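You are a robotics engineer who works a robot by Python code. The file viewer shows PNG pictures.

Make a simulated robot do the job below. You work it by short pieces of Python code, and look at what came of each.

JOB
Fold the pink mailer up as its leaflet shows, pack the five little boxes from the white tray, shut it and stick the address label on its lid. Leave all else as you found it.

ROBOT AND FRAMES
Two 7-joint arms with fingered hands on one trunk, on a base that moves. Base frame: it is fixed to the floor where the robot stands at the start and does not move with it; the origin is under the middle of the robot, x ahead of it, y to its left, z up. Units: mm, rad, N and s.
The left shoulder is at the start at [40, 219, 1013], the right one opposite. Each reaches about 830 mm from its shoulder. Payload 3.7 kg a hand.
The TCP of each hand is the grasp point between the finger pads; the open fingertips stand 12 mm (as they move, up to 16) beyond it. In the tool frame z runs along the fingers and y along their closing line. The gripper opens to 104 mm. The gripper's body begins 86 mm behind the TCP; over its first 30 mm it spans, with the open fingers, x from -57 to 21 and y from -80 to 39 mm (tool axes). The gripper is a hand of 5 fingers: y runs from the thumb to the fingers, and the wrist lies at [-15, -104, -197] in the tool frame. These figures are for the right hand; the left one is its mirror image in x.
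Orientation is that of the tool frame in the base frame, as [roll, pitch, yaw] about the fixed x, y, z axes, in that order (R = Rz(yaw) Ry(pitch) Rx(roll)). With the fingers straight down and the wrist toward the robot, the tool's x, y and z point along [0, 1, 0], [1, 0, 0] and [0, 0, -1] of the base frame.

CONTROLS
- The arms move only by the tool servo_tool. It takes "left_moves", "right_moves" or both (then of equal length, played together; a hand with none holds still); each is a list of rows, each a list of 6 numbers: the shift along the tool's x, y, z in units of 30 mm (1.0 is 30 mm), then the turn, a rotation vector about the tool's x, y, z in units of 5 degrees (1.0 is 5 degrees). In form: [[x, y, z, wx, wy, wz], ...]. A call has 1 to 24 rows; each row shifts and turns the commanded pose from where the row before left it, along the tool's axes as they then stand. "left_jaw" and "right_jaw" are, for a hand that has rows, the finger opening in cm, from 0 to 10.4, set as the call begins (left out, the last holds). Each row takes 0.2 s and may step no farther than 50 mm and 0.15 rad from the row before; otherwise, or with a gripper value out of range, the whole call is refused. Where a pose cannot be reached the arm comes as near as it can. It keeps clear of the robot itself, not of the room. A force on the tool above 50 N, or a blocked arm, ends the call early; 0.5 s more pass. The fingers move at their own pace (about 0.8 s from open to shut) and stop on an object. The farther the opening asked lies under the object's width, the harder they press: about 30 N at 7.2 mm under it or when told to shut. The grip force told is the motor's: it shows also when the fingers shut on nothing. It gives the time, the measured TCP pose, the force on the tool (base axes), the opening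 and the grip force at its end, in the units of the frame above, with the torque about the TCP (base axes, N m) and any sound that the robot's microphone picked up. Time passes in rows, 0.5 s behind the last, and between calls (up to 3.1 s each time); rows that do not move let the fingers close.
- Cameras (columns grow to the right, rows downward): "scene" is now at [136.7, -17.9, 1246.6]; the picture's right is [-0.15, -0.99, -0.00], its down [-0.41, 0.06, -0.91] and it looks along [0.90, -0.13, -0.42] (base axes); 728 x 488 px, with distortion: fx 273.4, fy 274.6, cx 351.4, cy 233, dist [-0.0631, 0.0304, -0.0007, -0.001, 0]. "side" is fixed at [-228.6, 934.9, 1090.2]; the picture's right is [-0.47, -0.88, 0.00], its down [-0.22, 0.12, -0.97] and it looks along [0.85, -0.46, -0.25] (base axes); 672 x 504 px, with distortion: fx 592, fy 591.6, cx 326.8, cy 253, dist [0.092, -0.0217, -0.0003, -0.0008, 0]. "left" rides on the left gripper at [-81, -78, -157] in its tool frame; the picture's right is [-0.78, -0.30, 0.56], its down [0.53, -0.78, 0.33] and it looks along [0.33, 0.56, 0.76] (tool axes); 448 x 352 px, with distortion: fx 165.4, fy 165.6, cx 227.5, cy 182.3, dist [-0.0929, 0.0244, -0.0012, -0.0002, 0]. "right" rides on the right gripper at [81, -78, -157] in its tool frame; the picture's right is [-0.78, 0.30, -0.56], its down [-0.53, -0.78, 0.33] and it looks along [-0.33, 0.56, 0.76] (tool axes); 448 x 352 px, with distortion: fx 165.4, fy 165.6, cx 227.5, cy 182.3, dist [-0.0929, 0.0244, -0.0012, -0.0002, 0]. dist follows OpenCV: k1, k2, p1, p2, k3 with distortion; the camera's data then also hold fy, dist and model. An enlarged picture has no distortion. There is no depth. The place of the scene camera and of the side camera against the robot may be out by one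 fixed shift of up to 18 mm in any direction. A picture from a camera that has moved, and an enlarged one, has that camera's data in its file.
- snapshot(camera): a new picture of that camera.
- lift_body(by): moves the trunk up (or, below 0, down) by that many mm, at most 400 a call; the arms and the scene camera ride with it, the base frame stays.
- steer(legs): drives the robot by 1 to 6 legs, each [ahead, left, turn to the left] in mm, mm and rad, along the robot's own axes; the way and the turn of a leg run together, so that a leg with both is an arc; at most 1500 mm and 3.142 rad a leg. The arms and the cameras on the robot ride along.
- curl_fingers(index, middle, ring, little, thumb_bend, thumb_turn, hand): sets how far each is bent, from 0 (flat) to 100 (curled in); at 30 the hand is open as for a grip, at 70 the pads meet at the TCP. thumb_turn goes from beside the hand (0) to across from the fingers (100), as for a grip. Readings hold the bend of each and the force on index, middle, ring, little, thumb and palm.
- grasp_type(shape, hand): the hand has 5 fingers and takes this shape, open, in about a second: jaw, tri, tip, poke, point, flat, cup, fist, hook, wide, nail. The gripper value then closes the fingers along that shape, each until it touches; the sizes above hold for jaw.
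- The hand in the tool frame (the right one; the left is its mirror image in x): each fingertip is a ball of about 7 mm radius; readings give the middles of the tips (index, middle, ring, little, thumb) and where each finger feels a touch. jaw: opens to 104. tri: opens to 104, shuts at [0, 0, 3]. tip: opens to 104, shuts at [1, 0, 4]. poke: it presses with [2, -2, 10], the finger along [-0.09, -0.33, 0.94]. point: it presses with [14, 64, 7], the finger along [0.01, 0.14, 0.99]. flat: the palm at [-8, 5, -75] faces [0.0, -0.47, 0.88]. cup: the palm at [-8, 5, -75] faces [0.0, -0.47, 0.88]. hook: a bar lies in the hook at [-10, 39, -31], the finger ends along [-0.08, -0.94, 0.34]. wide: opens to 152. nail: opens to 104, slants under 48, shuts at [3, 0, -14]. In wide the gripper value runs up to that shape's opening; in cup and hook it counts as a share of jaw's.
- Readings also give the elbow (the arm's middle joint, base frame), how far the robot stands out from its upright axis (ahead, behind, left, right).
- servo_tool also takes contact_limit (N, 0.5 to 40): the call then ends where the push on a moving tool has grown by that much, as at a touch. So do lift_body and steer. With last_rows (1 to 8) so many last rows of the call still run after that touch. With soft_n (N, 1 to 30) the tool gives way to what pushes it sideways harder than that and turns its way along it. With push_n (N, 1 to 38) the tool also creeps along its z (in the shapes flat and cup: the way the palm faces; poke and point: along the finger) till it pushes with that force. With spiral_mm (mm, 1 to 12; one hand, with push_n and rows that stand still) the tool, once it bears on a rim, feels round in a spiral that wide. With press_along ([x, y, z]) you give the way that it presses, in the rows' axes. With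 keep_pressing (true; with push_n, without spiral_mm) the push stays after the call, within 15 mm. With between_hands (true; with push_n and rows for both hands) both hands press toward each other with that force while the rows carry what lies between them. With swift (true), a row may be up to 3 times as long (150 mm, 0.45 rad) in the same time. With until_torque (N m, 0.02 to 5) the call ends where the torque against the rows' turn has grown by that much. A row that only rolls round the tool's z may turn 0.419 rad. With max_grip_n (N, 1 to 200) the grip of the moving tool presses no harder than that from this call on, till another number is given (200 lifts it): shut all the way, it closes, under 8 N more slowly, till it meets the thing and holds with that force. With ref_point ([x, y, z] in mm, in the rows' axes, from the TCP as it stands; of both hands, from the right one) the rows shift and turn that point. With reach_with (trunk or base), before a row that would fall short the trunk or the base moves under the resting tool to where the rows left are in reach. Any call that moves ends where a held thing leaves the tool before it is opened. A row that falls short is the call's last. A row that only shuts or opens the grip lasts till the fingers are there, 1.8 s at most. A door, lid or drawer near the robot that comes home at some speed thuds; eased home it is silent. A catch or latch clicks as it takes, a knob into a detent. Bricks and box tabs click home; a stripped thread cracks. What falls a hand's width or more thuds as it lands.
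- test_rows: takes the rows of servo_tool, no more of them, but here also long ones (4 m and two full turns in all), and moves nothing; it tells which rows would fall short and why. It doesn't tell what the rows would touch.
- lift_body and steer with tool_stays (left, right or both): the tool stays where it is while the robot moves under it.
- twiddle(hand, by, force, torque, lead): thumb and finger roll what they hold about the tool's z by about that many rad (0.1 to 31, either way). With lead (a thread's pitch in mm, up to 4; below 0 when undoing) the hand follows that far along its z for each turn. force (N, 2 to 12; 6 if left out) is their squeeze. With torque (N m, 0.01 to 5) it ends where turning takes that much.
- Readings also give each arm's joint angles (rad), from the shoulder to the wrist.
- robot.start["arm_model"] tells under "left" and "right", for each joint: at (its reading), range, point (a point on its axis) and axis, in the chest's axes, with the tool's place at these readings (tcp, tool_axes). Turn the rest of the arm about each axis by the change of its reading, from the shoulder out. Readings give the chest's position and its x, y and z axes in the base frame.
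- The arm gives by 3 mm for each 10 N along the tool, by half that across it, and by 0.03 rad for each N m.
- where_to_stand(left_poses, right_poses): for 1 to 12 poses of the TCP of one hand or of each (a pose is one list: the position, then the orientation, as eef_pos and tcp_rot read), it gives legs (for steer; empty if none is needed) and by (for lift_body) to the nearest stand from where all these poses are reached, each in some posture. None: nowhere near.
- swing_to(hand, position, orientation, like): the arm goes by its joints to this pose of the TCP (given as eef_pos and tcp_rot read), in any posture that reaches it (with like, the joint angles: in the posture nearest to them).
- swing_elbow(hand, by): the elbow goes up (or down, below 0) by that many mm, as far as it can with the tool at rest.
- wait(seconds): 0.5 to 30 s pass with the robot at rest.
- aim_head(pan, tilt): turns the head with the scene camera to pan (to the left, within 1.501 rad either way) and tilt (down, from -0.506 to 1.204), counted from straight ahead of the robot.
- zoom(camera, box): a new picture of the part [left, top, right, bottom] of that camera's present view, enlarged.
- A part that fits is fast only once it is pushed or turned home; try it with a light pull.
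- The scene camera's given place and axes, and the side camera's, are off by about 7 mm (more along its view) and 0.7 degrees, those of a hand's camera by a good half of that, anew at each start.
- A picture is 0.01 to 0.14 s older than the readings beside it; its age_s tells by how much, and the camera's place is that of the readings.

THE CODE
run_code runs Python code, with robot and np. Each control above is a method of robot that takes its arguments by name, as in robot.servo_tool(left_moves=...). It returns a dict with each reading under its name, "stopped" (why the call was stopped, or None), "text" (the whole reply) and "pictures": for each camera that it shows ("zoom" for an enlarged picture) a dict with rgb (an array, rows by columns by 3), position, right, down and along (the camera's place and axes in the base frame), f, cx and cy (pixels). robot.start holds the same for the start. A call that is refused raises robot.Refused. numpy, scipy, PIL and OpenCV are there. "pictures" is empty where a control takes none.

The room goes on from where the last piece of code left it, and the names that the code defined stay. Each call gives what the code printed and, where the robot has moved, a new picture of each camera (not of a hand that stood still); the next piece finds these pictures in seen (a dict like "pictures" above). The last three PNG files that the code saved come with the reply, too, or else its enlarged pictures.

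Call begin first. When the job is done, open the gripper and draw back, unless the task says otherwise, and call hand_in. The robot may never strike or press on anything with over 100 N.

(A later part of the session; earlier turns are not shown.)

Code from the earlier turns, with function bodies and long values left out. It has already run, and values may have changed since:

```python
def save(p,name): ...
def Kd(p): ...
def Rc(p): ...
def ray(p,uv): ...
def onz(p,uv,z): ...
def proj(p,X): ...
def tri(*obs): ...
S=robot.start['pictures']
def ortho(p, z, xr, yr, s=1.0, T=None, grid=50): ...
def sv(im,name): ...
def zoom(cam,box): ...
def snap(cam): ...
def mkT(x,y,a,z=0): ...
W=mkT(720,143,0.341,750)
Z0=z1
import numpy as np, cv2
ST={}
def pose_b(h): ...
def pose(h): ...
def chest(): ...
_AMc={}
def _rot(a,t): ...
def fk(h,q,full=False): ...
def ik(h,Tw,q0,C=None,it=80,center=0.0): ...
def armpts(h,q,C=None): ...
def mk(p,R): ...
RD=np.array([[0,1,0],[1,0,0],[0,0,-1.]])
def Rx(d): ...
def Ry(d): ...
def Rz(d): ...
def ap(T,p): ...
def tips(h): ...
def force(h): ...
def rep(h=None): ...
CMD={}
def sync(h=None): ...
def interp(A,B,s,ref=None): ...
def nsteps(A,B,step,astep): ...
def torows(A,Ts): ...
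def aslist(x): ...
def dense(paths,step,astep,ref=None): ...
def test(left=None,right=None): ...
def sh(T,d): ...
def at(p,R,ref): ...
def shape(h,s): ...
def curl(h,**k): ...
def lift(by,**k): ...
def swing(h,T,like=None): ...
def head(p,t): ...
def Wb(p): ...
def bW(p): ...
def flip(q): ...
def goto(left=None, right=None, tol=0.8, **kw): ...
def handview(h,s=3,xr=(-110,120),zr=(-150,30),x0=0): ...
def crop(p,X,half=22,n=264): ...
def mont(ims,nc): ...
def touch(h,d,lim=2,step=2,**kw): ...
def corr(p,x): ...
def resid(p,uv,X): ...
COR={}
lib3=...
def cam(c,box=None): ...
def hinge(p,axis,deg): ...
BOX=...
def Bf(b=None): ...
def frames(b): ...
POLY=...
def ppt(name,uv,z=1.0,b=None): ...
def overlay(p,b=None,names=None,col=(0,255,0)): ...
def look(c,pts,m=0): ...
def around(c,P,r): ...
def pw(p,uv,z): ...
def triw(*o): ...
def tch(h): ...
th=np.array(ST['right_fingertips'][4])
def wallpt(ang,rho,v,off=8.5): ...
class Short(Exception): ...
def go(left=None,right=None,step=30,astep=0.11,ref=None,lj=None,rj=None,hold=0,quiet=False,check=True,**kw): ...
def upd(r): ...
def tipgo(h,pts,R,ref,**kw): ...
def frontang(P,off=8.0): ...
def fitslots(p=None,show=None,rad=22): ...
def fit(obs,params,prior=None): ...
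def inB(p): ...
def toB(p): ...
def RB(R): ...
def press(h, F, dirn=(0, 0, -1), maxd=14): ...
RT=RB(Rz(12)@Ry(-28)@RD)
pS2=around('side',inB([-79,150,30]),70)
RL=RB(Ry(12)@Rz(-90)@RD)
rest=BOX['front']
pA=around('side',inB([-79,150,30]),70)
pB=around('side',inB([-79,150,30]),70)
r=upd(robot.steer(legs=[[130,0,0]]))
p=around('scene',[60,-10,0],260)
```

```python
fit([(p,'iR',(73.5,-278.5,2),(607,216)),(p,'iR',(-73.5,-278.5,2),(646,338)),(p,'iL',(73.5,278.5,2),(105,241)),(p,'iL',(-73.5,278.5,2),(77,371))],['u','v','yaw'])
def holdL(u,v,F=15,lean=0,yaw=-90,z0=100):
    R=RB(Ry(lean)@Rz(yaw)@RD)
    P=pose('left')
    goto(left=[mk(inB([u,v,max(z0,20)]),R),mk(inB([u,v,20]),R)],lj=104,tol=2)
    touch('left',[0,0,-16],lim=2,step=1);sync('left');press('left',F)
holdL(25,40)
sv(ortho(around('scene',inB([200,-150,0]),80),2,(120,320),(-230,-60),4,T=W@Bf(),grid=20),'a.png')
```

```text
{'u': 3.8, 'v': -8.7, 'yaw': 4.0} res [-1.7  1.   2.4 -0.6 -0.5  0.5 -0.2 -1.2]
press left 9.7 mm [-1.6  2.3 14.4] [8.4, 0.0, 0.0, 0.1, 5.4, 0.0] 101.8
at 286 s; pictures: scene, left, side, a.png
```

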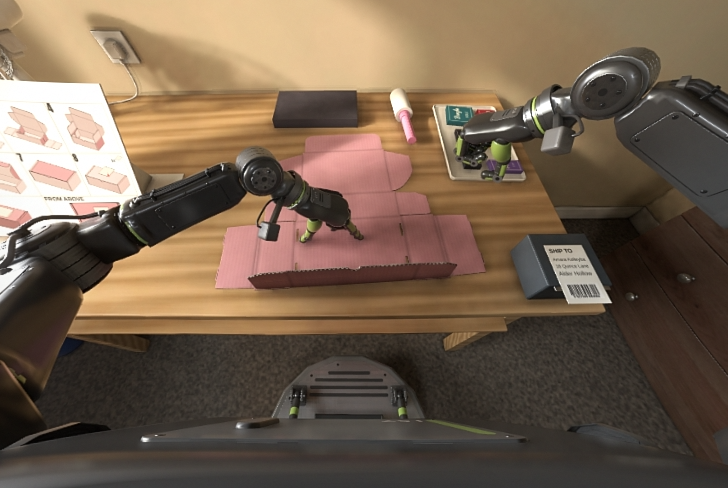

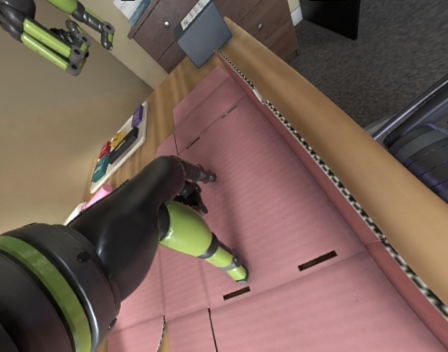

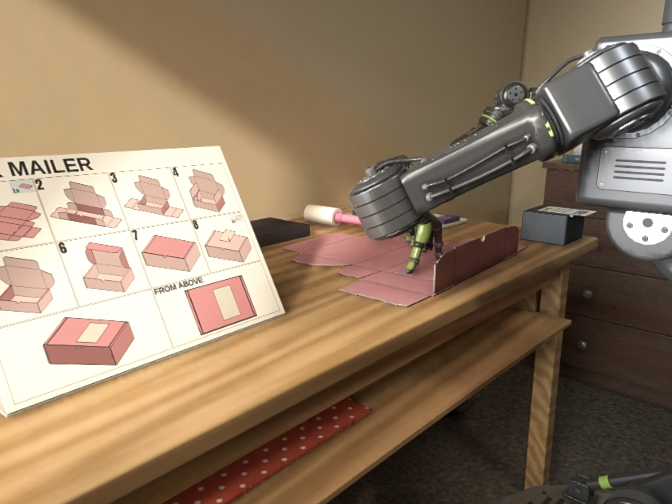

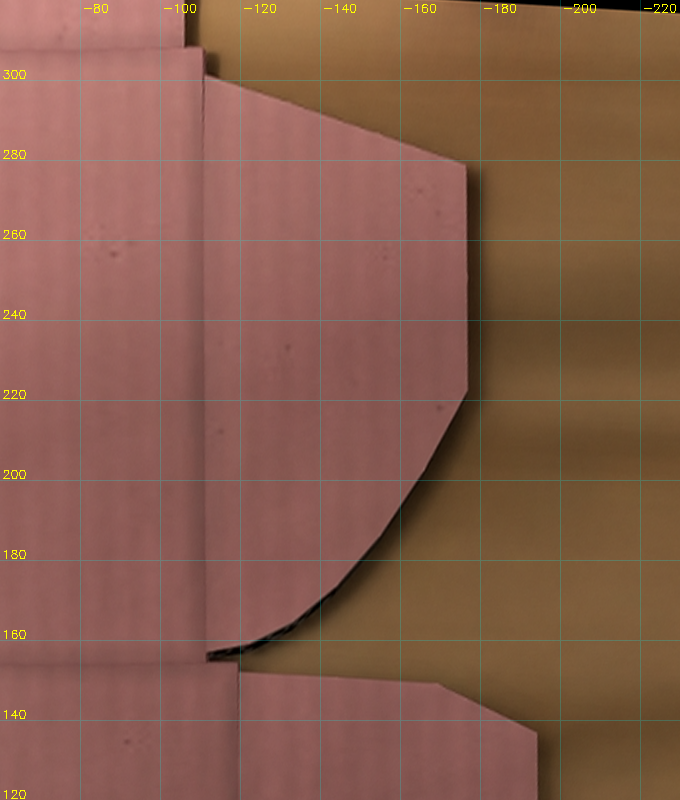

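```python
NAIL=np.array([0.5,-25,-6.])
print(ST['right_fingertips'][4])
RN=RB(Rz(55)@Ry(-3)@RD)
dn=Rz(BOX['yaw']+55)@np.array([1.,0,0])
E=inB([194,-160,0])
goto(right=[at(E-dn*10+[0,0,80],RN,NAIL),at(E-dn*10+[0,0,8],RN,NAIL)])
touch('right',[0,0,-14],lim=1.5,step=1);rep('right');print(tch('right'),ap(pose('right'),NAIL)-E)
sync('right');go(right=sh(CMD['right'],[0,0,-1]),hold=2,quiet=True);rep('right');print(tch('right'))
def nailpic(E,fn='a.png'):
    save(around('scene',E,35),fn)
for i in range(3):
    go(right=sh(CMD['right'],dn*4),step=1,hold=1,quiet=True,check=False)
    print(i,'along',round((ap(pose('right'),NAIL)-E)@dn,1),'z',ap(pose('right'),NAIL)[2].round(1),force('right').round(1),ST['right_finger forces'],tch('right'),ST['right_fingertips'][4])
nailpic(E)
save(zoom('right',[190,210,290,290]),'b.png')
```

```text
[0.7, -30.8, -14.4]
t 291.8 stopped: stopped in row 9 (right hand): the force on the tool changed by as much as was asked; the commanded pose now lies on the row's line, as far along as the tool got
  right pos [ 215.7 -142.1   -4.7] F [-0.1 -0.3  0.7] w 24.6 ff [0.0, 0.1, 0.1, 0.1, 0.5, 0.1] q [ 1.03  0.5  -1.05  1.05  1.48 -0.97 -0.73]
[None, None, None, None, [-1.8, -25.8, -6.2]] [-6.09 -8.51  0.1 ]
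t 292.6 stopped: None
  right pos [ 215.6 -141.7   -4.8] F [-0.6 -0.7  3.2] w 24.6 ff [0.1, 0.0, 0.0, 0.0, 2.6, 0.0] q [ 1.03  0.5  -1.05  1.05  1.48 -0.97 -0.73]
[None, None, None, None, [-3.4, -25.3, -6.1]]
0 along -6.5 z 0.8 [-0.1 -0.2  0.2] [0.1, 0.1, 0.0, 0.0, 0.2, 0.0] [None, None, None, None, [-2.4, -26.0, -6.1]] [0.7, -30.8, -14.4]
1 along -1.7 z 0.6 [0.1 0.1 1. ] [0.0, 0.0, 0.1, 0.0, 0.5, 0.0] [None, None, None, None, [-2.0, -25.6, -6.9]] [0.7, -30.8, -14.4]
2 along 2.2 z -0.4 [ 0.  -1.2  0.8] [0.0, 0.1, 0.0, 0.0, 1.0, 0.1] [None, None, None, None, [0.0, -26.1, -8.0]] [0.7, -30.8, -14.4]
at 296 s; pictures: scene, right, side, a.png, b.png
```

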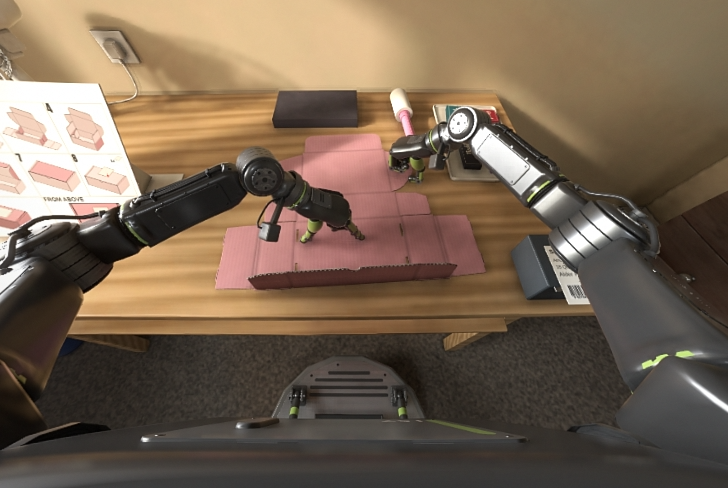

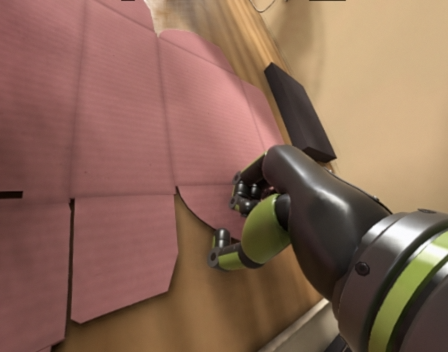

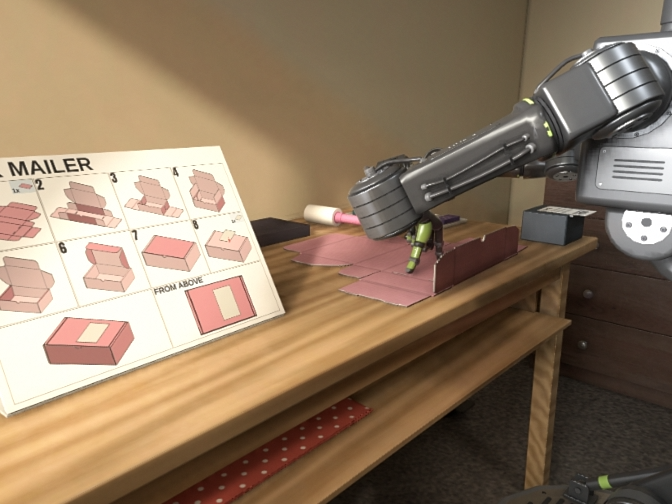

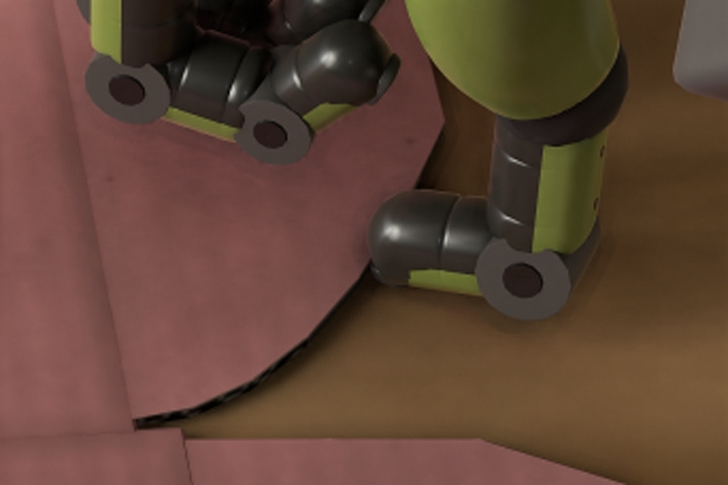

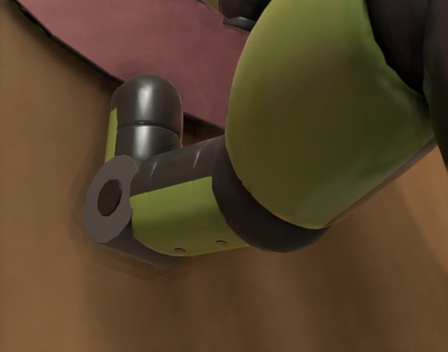

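```python
def nrep(tag):
    print(tag,'along',round((ap(pose('right'),NAIL)-E)@dn,1),'z',ap(pose('right'),NAIL)[2].round(1),'F',force('right').round(1),ST['right_finger forces'],tch('right'),ST['right_fingertips'][4])
for i in range(2):
    go(right=sh(CMD['right'],dn*1.2),step=1,hold=2,quiet=True,check=False);nrep('in')
    if ST['right_finger forces'][4]>3: break
for i in range(3):
    go(right=sh(CMD['right'],dn*0.2+[0,0,3]),step=1,hold=2,quiet=True,check=False);nrep('up')
nailpic(E);save(zoom('right',[190,210,290,290]),'b.png');save(around('side',E,60),'c.png')
```

```text
in along 3.0 z -0.9 F [-1.  -1.6  1.2] [0.1, 0.0, 0.0, 0.0, 2.0, 0.0] [None, None, None, None, [0.7, -25.5, -8.8]] [0.7, -30.8, -14.4]
in along 3.0 z -0.9 F [-0.2 -1.6  1.5] [0.0, 0.0, 0.1, 0.1, 1.6, 0.0] [None, None, None, None, [1.4, -26.3, -9.0]] [0.7, -30.8, -14.4]
up along 3.6 z 1.0 F [-0.4 -1.2 -0.3] [0.0, 0.1, 0.0, 0.1, 0.4, 0.1] [None, None, None, None, [-1.0, -25.7, -6.7]] [0.7, -30.8, -14.4]
up along 3.9 z 4.5 F [-0.4 -0.1 -0.2] [0.1, 0.0, 0.1, 0.1, 0.1, 0.0] None [0.7, -30.8, -14.4]
up along 5.6 z 7.8 F [0.4 0.4 0.1] [0.1, 0.0, 0.0, 0.0, 0.1, 0.1] None [0.7, -30.8, -14.4]
at 302 s; pictures: scene, right, side, a.png, b.png, c.png
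```

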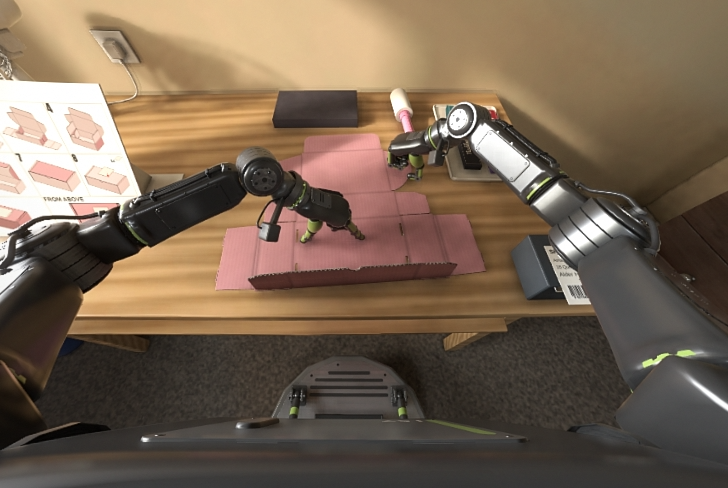

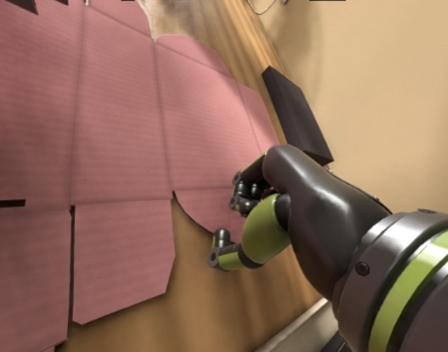

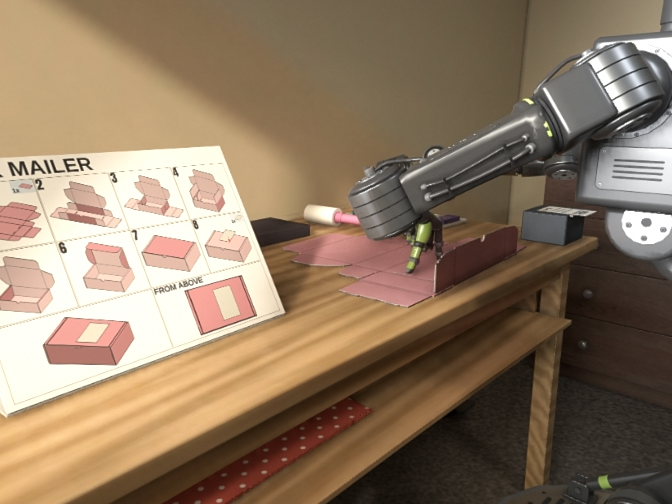

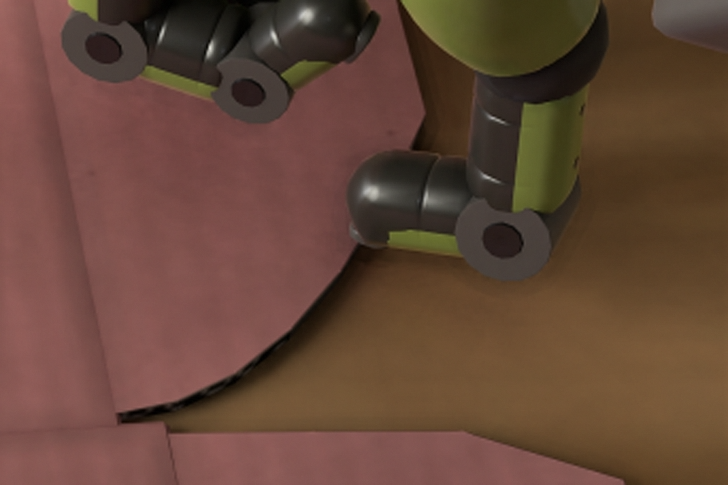

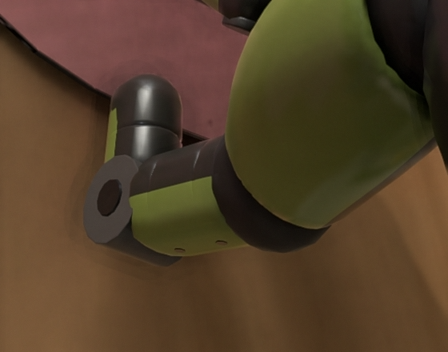

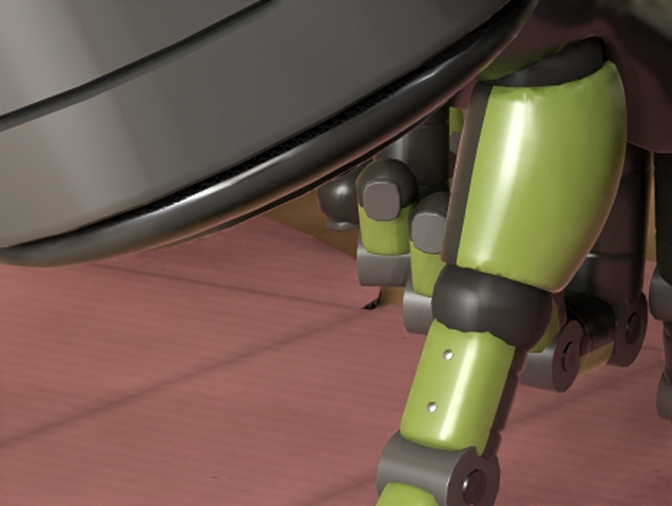

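```python
sync();go(right=sh(CMD['right'],-dn*25+[0,0,40]),quiet=True)
go(left=sh(CMD['left'],[0,0,110]),quiet=True)
pd=cam('scene',[490,215,630,320]);pe=cam('side',[500,175,620,265]);save(pd,'a.png');save(pe,'b.png')
p=around('scene',[60,-10,0],260);sv(overlay(p),'c.png')
ps=cam('scene');pq=cam('side')
print('leaflet',pw(ps,(158,235),0),pw(ps,(185,174),0),pw(pq,(285,313),0),pw(pq,(8,416),0))
print('leaflet top',triw((corr(Z0,COR['scene']) if 0 else corr(S['side'],COR['side']),(219,146)),(corr(seen['scene'],COR['scene']),(101,83))))
for z in(150,200,250): print('chest edge',pw(ps,(350,419),z))
print('tray',pw(ps,(448,181),3),pw(ps,(526,181),3),pw(ps,(432,104),3))
```

```text
leaflet [ 36.39 430.78   0.  ] [224.47 431.12   0.  ] [ 42.21 421.2    0.  ] [ 28.87 847.16   0.  ]
leaflet top (array([186.7 , 430.93, 262.9 ]), [0.6, 0.6])
chest edge [-296.36  -10.27  150.  ]
chest edge [-293.8   -10.31  200.  ]
chest edge [-291.25  -10.34  250.  ]
tray [ 202.41 -255.62    3.  ] [ 206.84 -463.03    3.  ] [ 534.75 -266.4     3.  ]
at 308 s; pictures: scene, right, left, side, a.png, b.png, c.png
```

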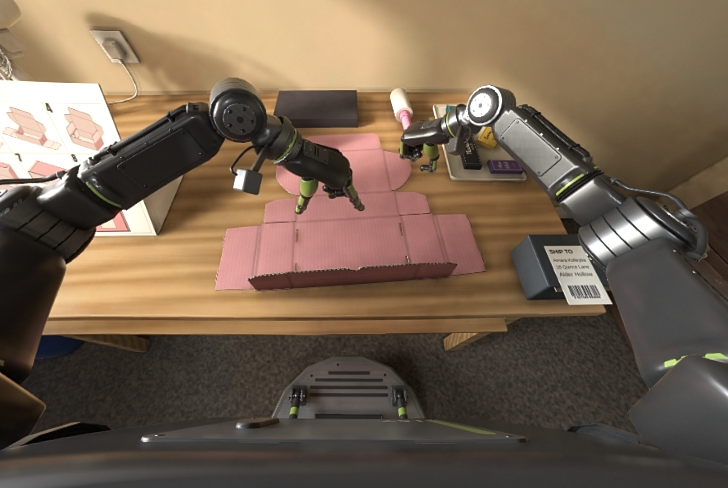

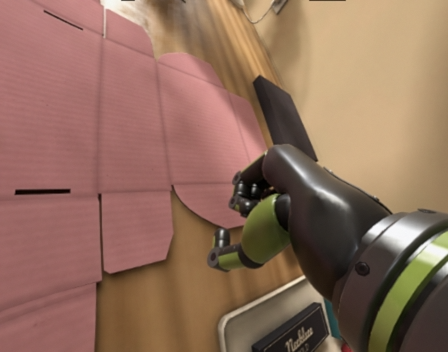

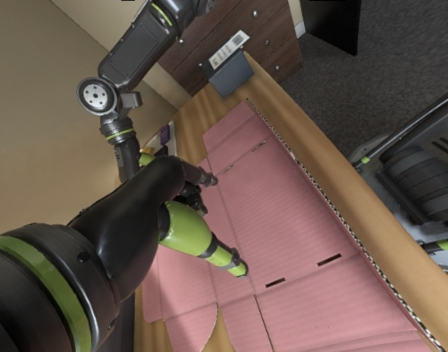

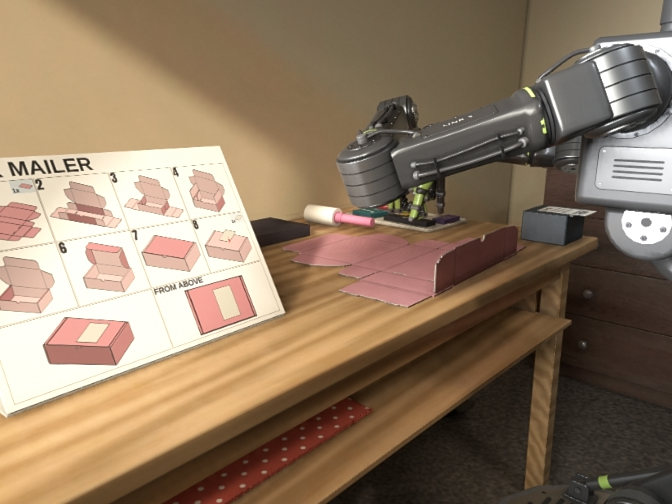

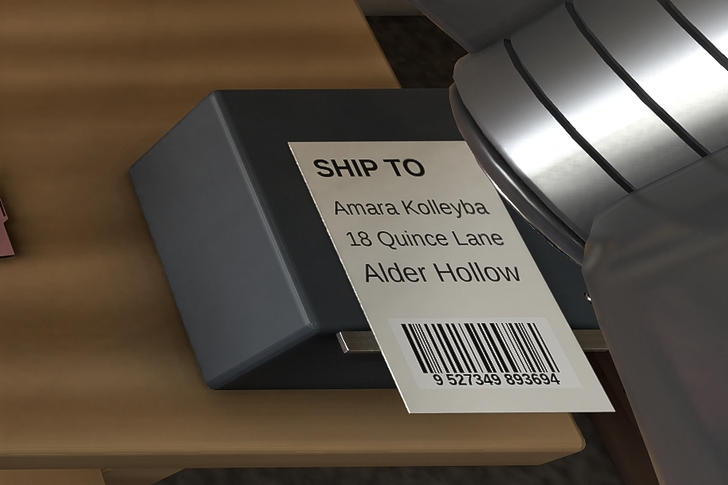

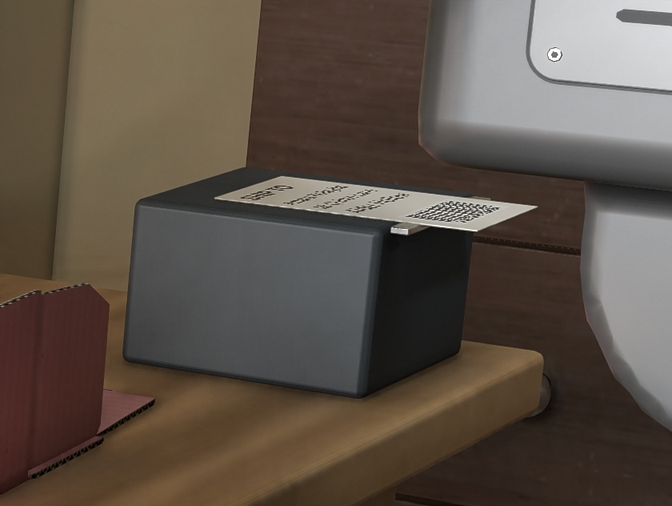

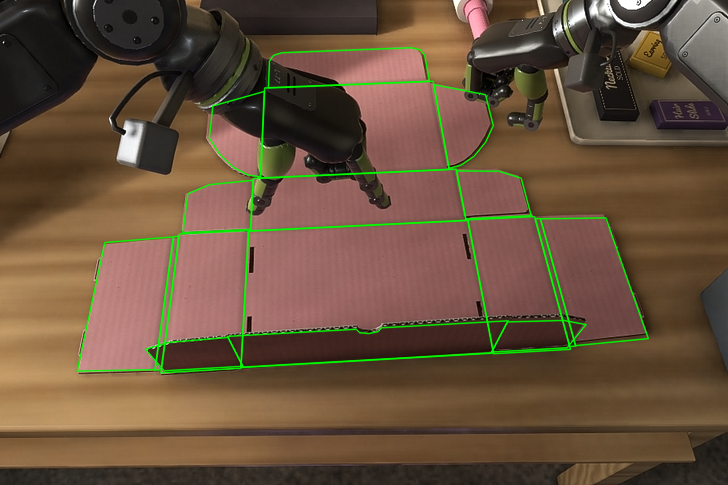

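```python
print('disp top far-left',triw((pd,(214,92)),(pe,(138,203))),'top near-left',triw((pd,(314,331)),(pe,(381,229))),'bottom near-left',triw((pd,(212,389)),(pe,(364,396))))
LBL=[triw((pd,(288,142)),(pe,(214,198))),triw((pd,(409,413)),(pe,(476,232))),triw((pd,(615,412)),(pe,(538,206)))];print(LBL)
lib3=lib3.replace("h=1.0","h=2.0").replace("BOX=dict(u=-3","BOX0=dict(u=-3").replace("-153.8","-154.3").replace("(-81.5,","(-82.5,").replace("(81.5,","(82.5,")
exec(lib3)
lib5=r'''
MCP=np.array([(8,33,-80),(-10,35,-77),(-27,29,-80),(-43,20,-86.)]);FL=[(48,26,14),(50,32,14),(50,32,14),(44,22,14)]
def finger(i,tip):
    m=MCP[i];d=np.array(tip)-m;L=FL[i];D=min(np.linalg.norm(d),sum(L)-1e-3)
    ks=np.linspace(0,1.65,60);e=L[0]+L[1]*np.exp(1j*ks)+L[2]*np.exp(2j*ks);k=ks[np.argmin(np.abs(np.abs(e)-D))]
    e=L[0]+L[1]*np.exp(1j*k)+L[2]*np.exp(2j*k)
    t=complex(d[2],-d[1]);rot=t/e
    js=[0,L[0]*rot,(L[0]+L[1]*np.exp(1j*k))*rot,t];fr=[0,.55,.85,1]
    return np.array([m+[d[0]*f,-j.imag,j.real] for j,f in zip([complex(x) for x in js],fr)])
def chain(P,r,step=7):
    o=[]
    for a,b in zip(P[:-1],P[1:]):
        n=max(1,int(np.ceil(np.linalg.norm(np.subtract(b,a))/step)));o+=[np.r_[np.add(a,np.subtract(b,a)*j/n),r] for j in range(n)]
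    return o+[np.r_[P[-1],r]]
def handmodel(h,ft=None):
    ft=np.array(ST[h+'_fingertips'] if ft is None else ft,float).copy();mir=np.array([-1,1,1.]) if h=='left' else np.ones(3);ft*=mir
    G={}
    for i,n in enumerate(('index','middle','ring','little')):
        J=finger(i,ft[i]);G[n]=chain(J[:3],8)+chain(J[2:],7.2)
    t=ft[4];c=np.array([5,-28,-92.])
    m=np.array([1,-45,-52.]) if (t[0]<16 and t[1]<15) else c+(t-c)/np.linalg.norm(t-c)*46+np.array([10,-8,5])
    d=t-m;D=min(np.linalg.norm(d),59.9);e=d/np.linalg.norm(d);a=(36**2-24**2+D*D)/(2*D);hh=np.sqrt(max(36**2-a*a,0));n=np.array([0,-1,1.]) if t[0]<16 else np.array([1,0,.5]);n-=e*(n@e);n/=np.linalg.norm(n)
    ip=m+e*a+n*hh;G['thumb']=chain([m,ip],9)+chain([ip,t],7.5);G['thenar']=chain([c,c+(m-c)*.65],17)
    G['palm']=sum([chain([(x,y0,-83),(x*.6-5,-10,-98),(x*.4-8,-35,-112)],13,12) for x,y0 in((5,27),(-12,28),(-28,22),(-42,14))],[])
    G['wrist']=chain([(-15,-55,-132),(-15,-85,-172)],33,15)+[np.array([-15,-104,-197,50.])]
    G['cam']=[np.array([86,-86,-168,22.])]+chain([(80,-86,-170),(20,-85,-170)],10,15)
    return {k:np.array(v)*np.r_[mir,1] for k,v in G.items()}
def polydist(P,pl):
    pl=np.array(pl,float);a=pl;b=np.roll(pl,-1,0);ab=b-a
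    ap_=P[:,None,:2]-a;t=np.clip((ap_*ab).sum(-1)/(ab*ab).sum(-1),0,1);d=np.linalg.norm(ap_-t[...,None]*ab,axis=-1).min(1)
    x,y=P[:,0:1],P[:,1:2]
    with np.errstate(divide='ignore',invalid='ignore'):
        ins=(((a[:,1]>y)!=(b[:,1]>y))&(x<(ab[:,0])*(y-a[:,1])/ab[:,1]+a[:,0])).sum(1)%2==1
    d[ins]=0;return np.hypot(d,P[:,2]-1)-1
OBST={'table':((-148,580),(-510,1100),(-60,0)),'disp':((-140,8),(-490,-355),(0,76)),'leaf':((30,230),(425,860),(0,150)),'leaftop':((110,230),(425,860),(0,270)),'tray':((200,540),(-470,-255),(0,32)),'roller':((335,560),(-215,-145),(0,60)),'slab':((405,540),(-30,230),(0,35)),'wall':((585,700),(-2000,2000),(-700,2000))}
def boxdist(P,b):
    lo=np.array([x[0] for x in b]);hi=np.array([x[1] for x in b]);d=np.maximum(lo-P,P-hi);return np.linalg.norm(np.maximum(d,0),axis=1)+np.minimum(d.max(1),0)
def armmodel(h,q):
    P=armpts(h,q);return {'upper':np.array(chain([P[1],P[3]],52,40)),'elbow':np.array([np.r_[P[3],68]]),'fore':np.array(chain([P[3],P[5]],46,35))}
def body(h,T,q=None,ft=None,G=None):
    G=G or handmodel(h,ft);B={k:np.c_[ap(T,v[:,:3]),v[:,3]] for k,v in G.items()}
    if q is not None: B.update(armmodel(h,q))
    return B
def clear(B,b=None,other=None,lim=6,pre=None):
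    out={};F=frames(BOX if b is None else b)
    names=list(B);P=np.vstack([B[k] for k in names]);idx=np.concatenate([[i]*len(B[k]) for i,k in enumerate(names)])
    def add(n,d,l):
        for i in np.unique(idx[d<l]): out[(names[i],n)]=round(float(d[idx==i].min()),1)
    for n,pl in POLY.items():
        M=F[n] if pre is None else pre@F[n]
        add(n,polydist(ap(np.linalg.inv(M),P[:,:3]),pl)-P[:,3],lim)
    for n,o in OBST.items(): add(n,boxdist(P[:,:3],o)-P[:,3],lim if n=='table' else 15)
    if other:
        for n,Q in other.items(): add('o.'+n,(np.linalg.norm(P[:,None,:3]-Q[None,:,:3],axis=-1)-Q[:,3]).min(1)-P[:,3],12)
    return out
def other(h): return 'left' if h=='right' else 'right'
def nowbody(h): return body(h,pose(h),np.array(ST[h+'_joint angles']))
def check(h,Ts,boxes=None,ft=None,oth='now',lim=4,step=25,q0=None,T0=None,verbose=True):
    Ts=aslist(Ts);q=np.array(ST[h+'_joint angles'] if q0 is None else q0,float);cur=pose(h) if T0 is None else T0;G=handmodel(h,ft)
    O=nowbody(other(h)) if isinstance(oth,str) else oth;rg=_AMc[h][4];res=[]
    for i,T in enumerate(Ts):
        n=nsteps(cur,T,step,0.15);w={};em=0;mg=9
        for j in range(n):
            Tj=interp(cur,T,(j+1)/n);q,e,ea=ik(h,Tj,q);em=max(em,e,ea);mg=min(mg,np.minimum(q-rg[:,0],rg[:,1]-q).min())
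            if boxes is not None and j<n-1 and i>0 and boxes[i]!=boxes[i-1]: b={k:boxes[i-1][k]+(boxes[i][k]-boxes[i-1][k])*(j+1)/n for k in boxes[i]}
            else: b=None if boxes is None else boxes[i]
            for k,v in clear(body(h,Tj,q,G=G),b,O,lim).items(): w[k]=min(w.get(k,99),v)
        if verbose: print(i,'q',q.round(2),'margin',round(mg,2),'IKERR %.0f'%em if em>1 else '',{a+'/'+b_:v for (a,b_),v in w.items()})
        cur=T;res.append(w)
    return q,res
def drawbody(im,p,B,col=(0,255,255)):
    for k,S_ in B.items():
        X=Wb(S_[:,:3]);uv=proj(p,X);dz=(X-p['position'])@p['along']
        for c,z,r in zip(uv,dz,S_[:,3]):
            if z>30 and np.abs(c).max()<3000: cv2.circle(im,(int(c[0]),int(c[1])),int(r*p['f']/z),col,1)
    return im
'''
exec(lib5)
BOX.update(yaw=4.3,u=3.8,v=-7.8)
p=cam('scene',[60,60,660,360]);im=overlay(p);drawbody(im,p,nowbody('left'));drawbody(im,p,nowbody('right'));sv(im,'a.png')
p=cam('side',[290,60,672,330]);im=overlay(p);drawbody(im,p,nowbody('left'));sv(im,'b.png')
p=around('scene',pose('right')[:3,3]+[0,0,50],90);im=p['rgb'].copy();drawbody(im,p,body('right',pose('right')));sv(im,'c.png')
```

```text
disp top far-left (array([  -1.42, -358.05,   73.64]), [0.1, 0.1]) top near-left (array([-109.35, -357.48,   76.33]), [0.0, 0.0]) bottom near-left (array([-108.44, -360.56,    3.03]), [0.2, 0.2])
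[(array([ -27.26, -378.23,   76.54]), [0.0, 0.0]), (array([-140.52, -380.45,   76.07]), [0.0, 0.0]), (array([-140.01, -455.17,   77.33]), [0.1, 0.1])]
at 311 s; pictures: a.png, b.png, c.png
```

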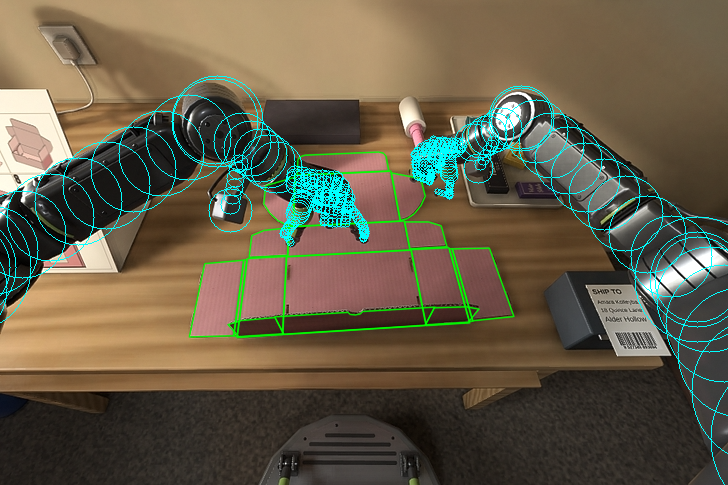

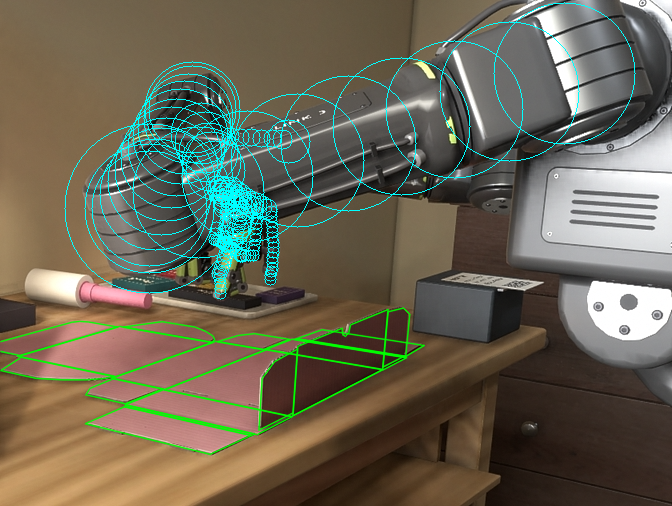

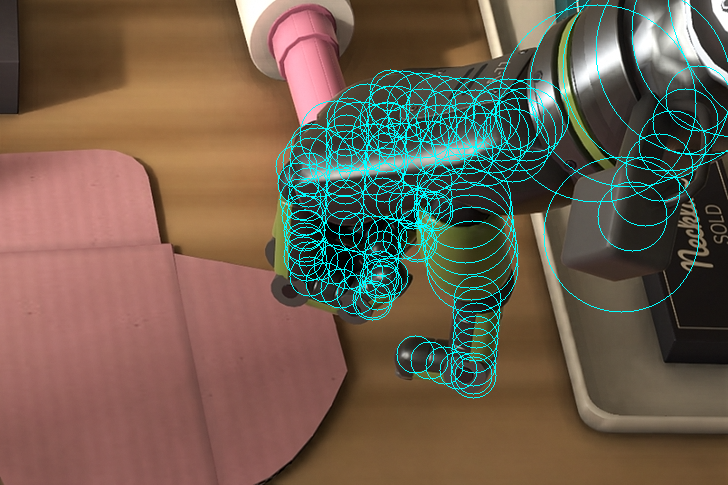

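```python
lib5=lib5.replace("FL=[(48,26,14),(50,32,14),(50,32,14),(44,22,14)]","FL=[(46,27,17),(50,29,16),(49,29,16),(44,21,15)]").replace("np.exp(2j*ks)","np.exp(1.8j*ks)").replace("np.exp(2j*k)","np.exp(1.8j*k)").replace("np.linspace(0,1.65,60)","np.linspace(0,1.8,60)")
exec(lib5)
curl('right',index=0,middle=0,ring=0,little=0);print(ST['right_fingertips'])
shape('left','tri');sync();go(left=CMD['left'],lj=45,hold=4,quiet=True);print(ST['left_fingertips'])
RP=RB(Ry(5)@RD)
TP=mk(inB([-80.3,28,58]),RP)
path=[mk(inB([-40,60,140]),RB(Rz(-40)@RD)),sh(TP,[0,0,60]),TP]
q,_=check('left',path)
def tilt(a): return Bf()@hinge([377,0,0],[0,1,0],a)@np.linalg.inv(Bf())
RN=RB(Rz(55)@Ry(-12)@RD);th=np.array(ST['right_fingertips'][4])
E=inB([196,-161,0]);dn=Rz(BOX['yaw']+55)@np.array([1.,0,0])
Tw=at(E-dn*15+[0,0,14],RN,th);Tu=at(E+dn*12+[0,0,14],RN,th)
q2,_=check('right',[sh(Tw,[0,0,40]),Tw])
for a in (8,10,12,14):
    print(a,ap(tilt(a),E),clear(body('right',Tu,q2),pre=tilt(a),other=body('left',tilt(a)@TP,ik('left',tilt(a)@TP,q)[0])))
```

```text
[[6.3, 7.8, -17.7], [-10.1, 16.9, -15.4], [-27.3, 8.3, -24.2], [-38.5, 4.4, -35.1], [0.7, -30.8, -14.4]]
[[-9.1, 29.6, 3.9], [9.0, 28.8, 3.9], [24.6, -6.9, -55.1], [36.3, -8.6, -62.8], [-0.4, -30.4, 2.5]]
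0 q [ 1.14  0.68 -1.17  2.41  0.89 -1.53  0.94] margin 0.1  {}
1 q [ 1.37  0.29 -1.51  2.36  0.92 -1.97  1.98] margin 0.03  {}
2 q [ 1.28  0.31 -1.67  2.31  0.73 -1.87  1.99] margin 0.07  {}
0 q [ 1.01  0.56 -0.94  1.16  1.57 -0.95 -0.77] margin 0.96  {}
1 q [ 0.95  0.53 -0.94  1.09  1.59 -0.91 -0.86] margin 0.93  {'thumb/table': 2.9}
8 [ 213.08 -153.52   25.19] {('thumb', 'wR'): 0.4, ('thumb', 'table'): 2.9}
10 [ 214.06 -153.44   31.43] {('thumb', 'wR'): 0.5, ('thumb', 'table'): 2.9}
12 [ 215.26 -153.35   37.63] {('thumb', 'wR'): 0.9, ('thumb', 'table'): 2.9}
14 [ 216.68 -153.25   43.79] {('thumb', 'wR'): 1.3, ('thenar', 'wR'): 0.4, ('thumb', 'table'): 2.9}
at 318 s; pictures: scene, right, left, side
```

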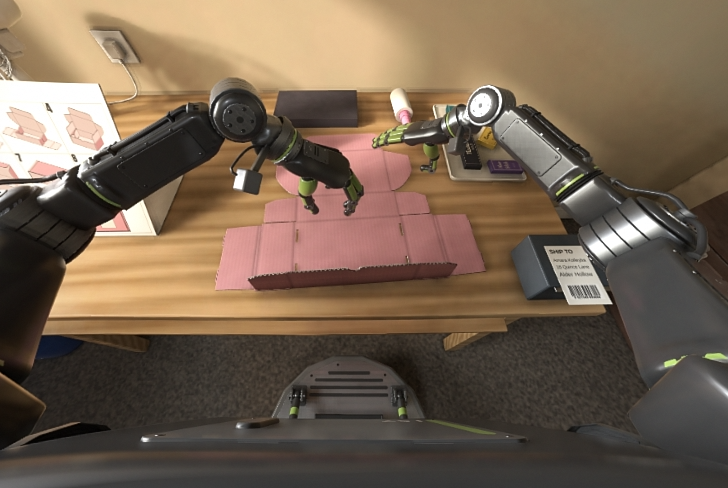

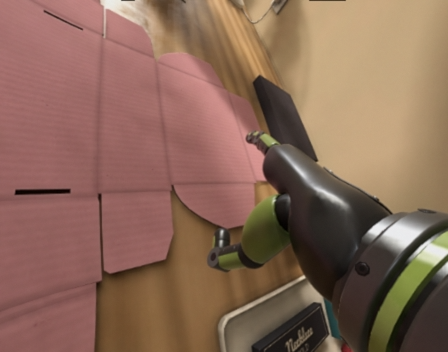

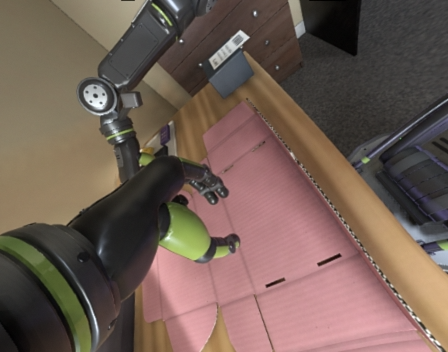

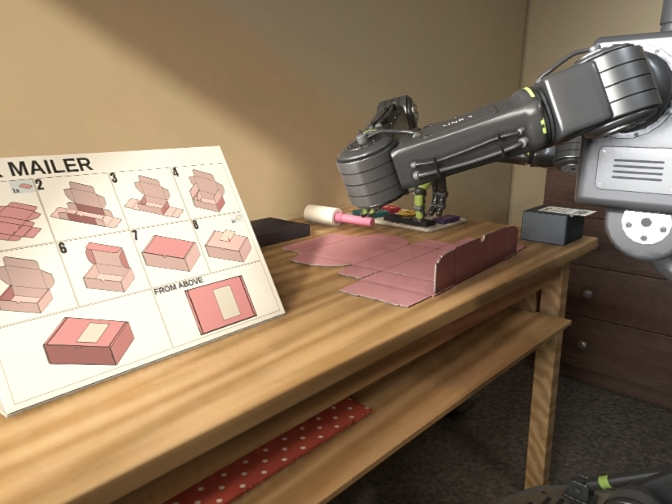

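```python
lift(100);print(ST['trunk travel left (down, up)'],ST['right_fingertips'])
RP=RB(Rx(-12)@Ry(3)@RD)
TP=mk(inB([-80.3,26,57]),RP)
path=[mk(inB([-40,60,140]),RB(Rz(-40)@RD)),sh(TP,[0,0,50]),TP]
q,_=check('left',path+[tilt(13)@TP])
q2,_=check('right',[sh(Tw,[0,0,40]),Tw,Tu])
test(left=path+[tilt(13)@TP]);test(right=[sh(Tw,[0,0,40]),Tw,Tu])
```

```text
[-435.0, 36.0] [[10.7, 96.0, -25.8], [-10.9, 106.1, -19.3], [-31.4, 96.8, -23.8], [-53.3, 76.0, -35.7], [0.7, -30.8, -14.4]]
0 q [ 0.86  0.7  -1.27  2.33  0.56 -1.35  0.86] margin 0.18  {}
1 q [ 0.58  0.45 -1.29  2.33  0.13 -1.76  1.53] margin 0.16  {}
2 q [ 0.52  0.49 -1.35  2.22  0.03 -1.6   1.56] margin 0.23  {'ring/front': 3.0}
3 q [ 0.73  0.39 -1.03  2.25  0.6  -1.88  1.47] margin 0.12  {}
0 q [ 0.9   0.45 -0.94  0.91  1.65 -0.84 -1.05] margin 0.85  {}
1 q [ 0.87  0.37 -0.91  0.74  1.7  -0.83 -1.21] margin 0.71  {'thumb/table': 2.9}
2 q [ 0.92  0.28 -0.91  0.61  1.7  -0.82 -1.25] margin 0.58  {'thumb/table': 2.9, 'thumb/wR': 3.4}
test: every row is in reach
left fingertips at the last pose, as now bent (base frame): [[694.0, 140.0, 899.0], [686.0, 156.0, 896.0], [657.0, 174.0, 958.0], [651.0, 185.0, 963.0], [638.0, 126.0, 915.0]]
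test: every row is in reach
right fingertips at the last pose, as now bent (base frame): [[987.0, 201.0, 802.0], [1011.0, 208.0, 799.0], [1029.0, 194.0, 802.0], [1045.0, 167.0, 809.0], [973.0, 80.0, 766.0]]
at 320 s; pictures: scene, right, left, side
```

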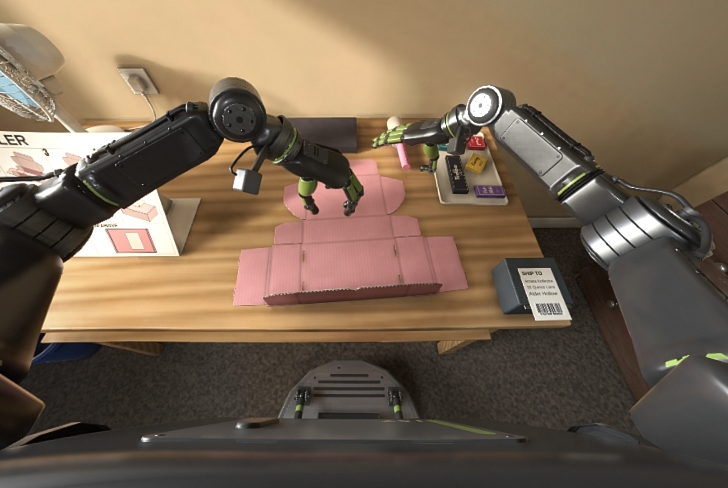

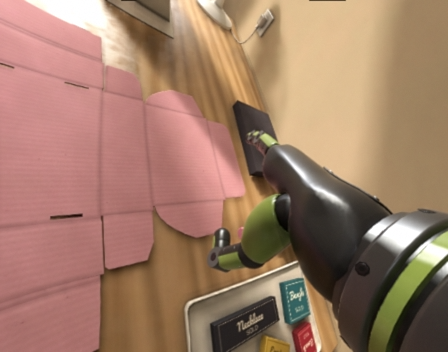

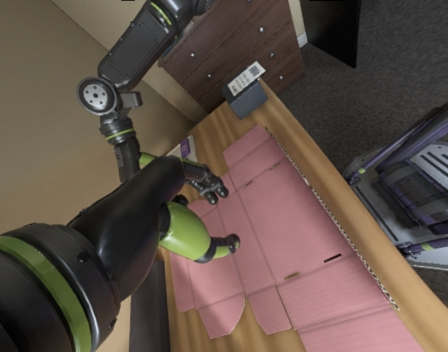

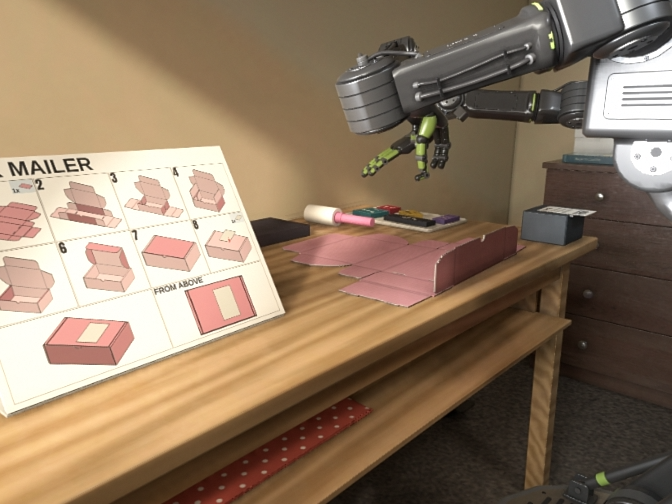

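```python
RP=RB(Rx(-5)@Ry(3)@RD)
TP=mk(inB([-80.0,26,61]),RP)
path=[mk(inB([-40,60,150]),RB(Rz(-40)@RD)),sh(TP,[0,0,40])]
goto(left=path,tol=1.5)
goto(left=TP);print(toB(tips('left')))
Tw=at(E-dn*16+[0,0,15],RN,th)
goto(right=[sh(Tw,[0,0,40]),Tw]);rep()
sv(overlay(around('side',inB([-80,20,50]),110)),'a.png')
sv(overlay(around('scene',inB([60,-40,0]),220)),'b.png')
```

```text
[[ -50.87   15.26   55.22]
 [ -51.73   33.29   53.66]
 [ -84.22   54.13  112.89]
 [ -85.54   66.47  119.6 ]
 [-110.73   24.15   59.1 ]]
t 329.8 stopped: None
  left pos [-78.1  11.1  59.8] F [-0.4 -0.4  0.7] w 43.3 ff [0.0, 0.0, 0.0, 0.0, 0.0, 0.0] q [ 0.56  0.4  -1.38  2.2   0.04 -1.76  1.51]
  right pos [ 218.6 -138.7    8.1] F [0.1 0.4 0.3] w 113.0 ff [0.0, 0.1, 0.0, 0.1, 0.1, 0.0] q [ 0.86  0.37 -0.88  0.77  1.66 -0.85 -1.2 ]
at 330 s; pictures: scene, right, left, side, a.png, b.png
```

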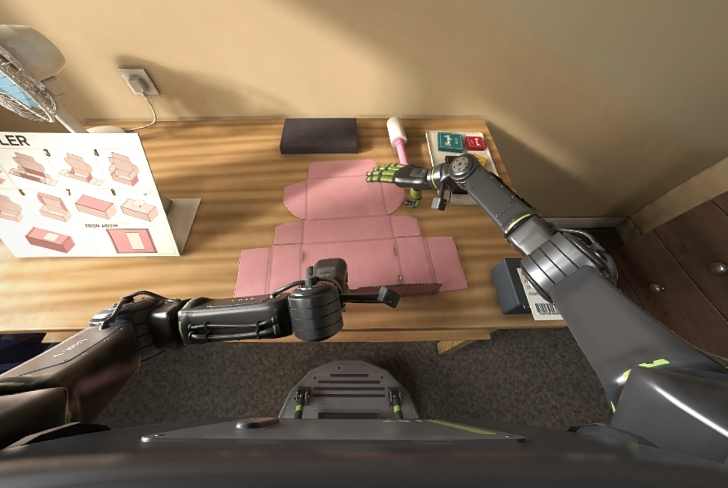

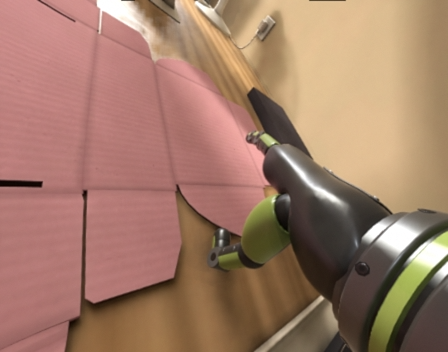

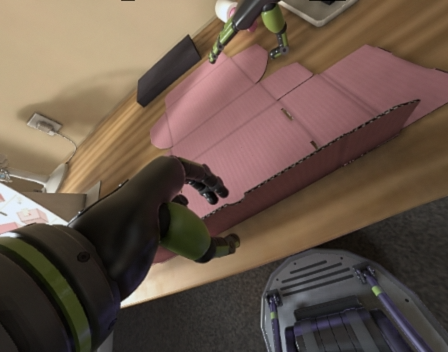

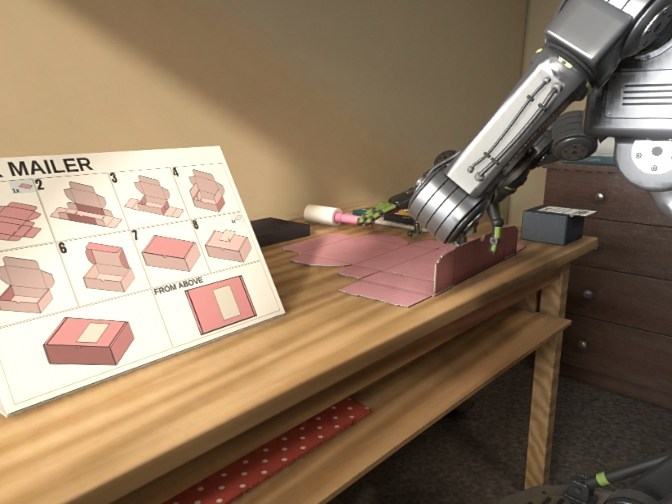

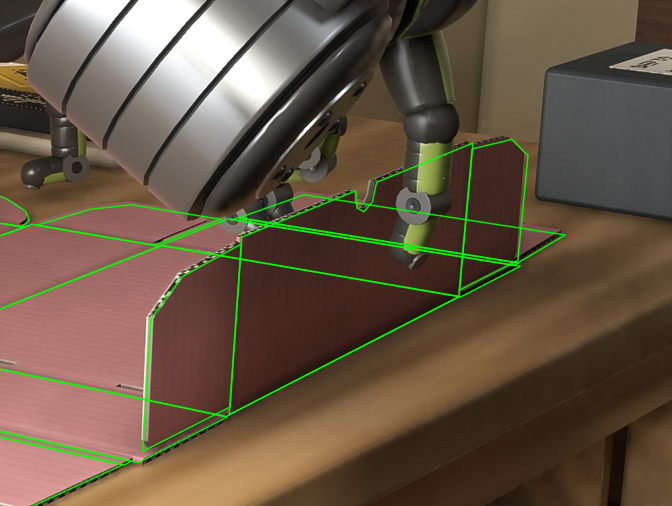

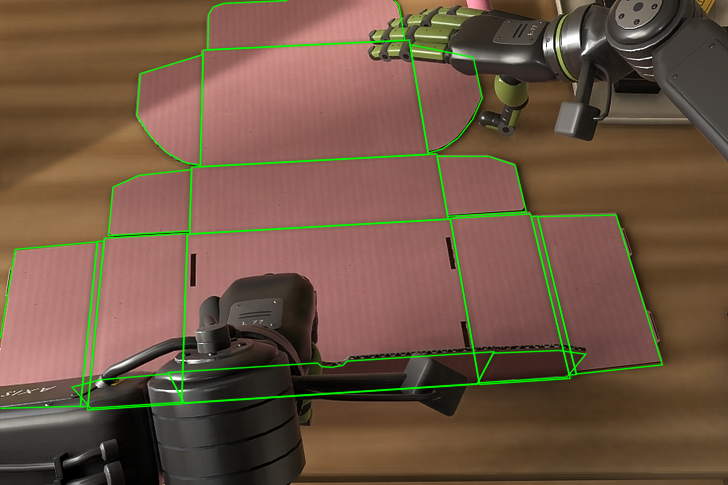

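```python
print(armpts('left',ST['left_joint angles']))
q=np.array(ST['left_joint angles'])
for a in(6,13):
    q=ik('left',tilt(a)@TP,q)[0];print(a,clear(body('left',tilt(a)@TP,q),pre=tilt(a),lim=20))
sync('left');go(left=CMD['left'],lj=0,hold=6,max_grip_n=8,quiet=True);rep('left');print(tch('left'))
TP=CMD['left'].copy()
go(left=[tilt(a)@TP for a in(2,4,6)],step=5,hold=2);rep('left')
def overlay(p,b=None,names=None,col=(0,255,0),pre=None):
    b=BOX if b is None else b
    im=np.ascontiguousarray(p['rgb']).copy();F=frames(b)
    for n,pl in POLY.items():
        if names and n not in names: continue
        X=ap(W@(np.eye(4) if pre is None else pre)@F[n],np.c_[np.array(pl),np.full(len(pl),1.5)])
        cv2.polylines(im,[(proj(p,X)*16).astype(np.int32)],True,col,1,cv2.LINE_AA,4)
    return im
sv(overlay(cam('side',[270,160,570,330]),pre=tilt(6)),'a.png')
```

```text
[[-354.1   146.68  448.99]
 [-354.29  215.18  448.97]
 [-308.1   252.81  374.65]
 [-193.15  322.5   196.89]
 [-179.34  228.21  207.24]
 [-175.92   36.78  261.77]
 [-145.05   35.2   216.33]]
6 {('ring', 'front'): 10.4, ('little', 'front'): 17.6}
13 {('ring', 'front'): 10.4, ('little', 'front'): 17.6}
t 332.9 stopped: None
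  left pos [-78.   11.1  59.8] F [ 0.7  0.1 -0.4] w 0.0 ff [4.5, 3.1, 0.0, 0.0, 7.5, 0.1] q [ 0.56  0.4  -1.38  2.2   0.04 -1.76  1.51]
[[-9.3, -1.5, 4.5], [9.0, -1.2, 4.3], None, None, [0.4, -4.7, 1.9]]
t 335.8 stopped: None
  left pos [-69.6  11.5 107.3] F [-0.2  0.3 -1.7] w 0.0 ff [4.5, 2.7, 0.0, 0.1, 7.4, 0.0] q [ 0.64  0.36 -1.23  2.24  0.27 -1.9   1.45]
at 336 s; pictures: scene, left, side, a.png
```

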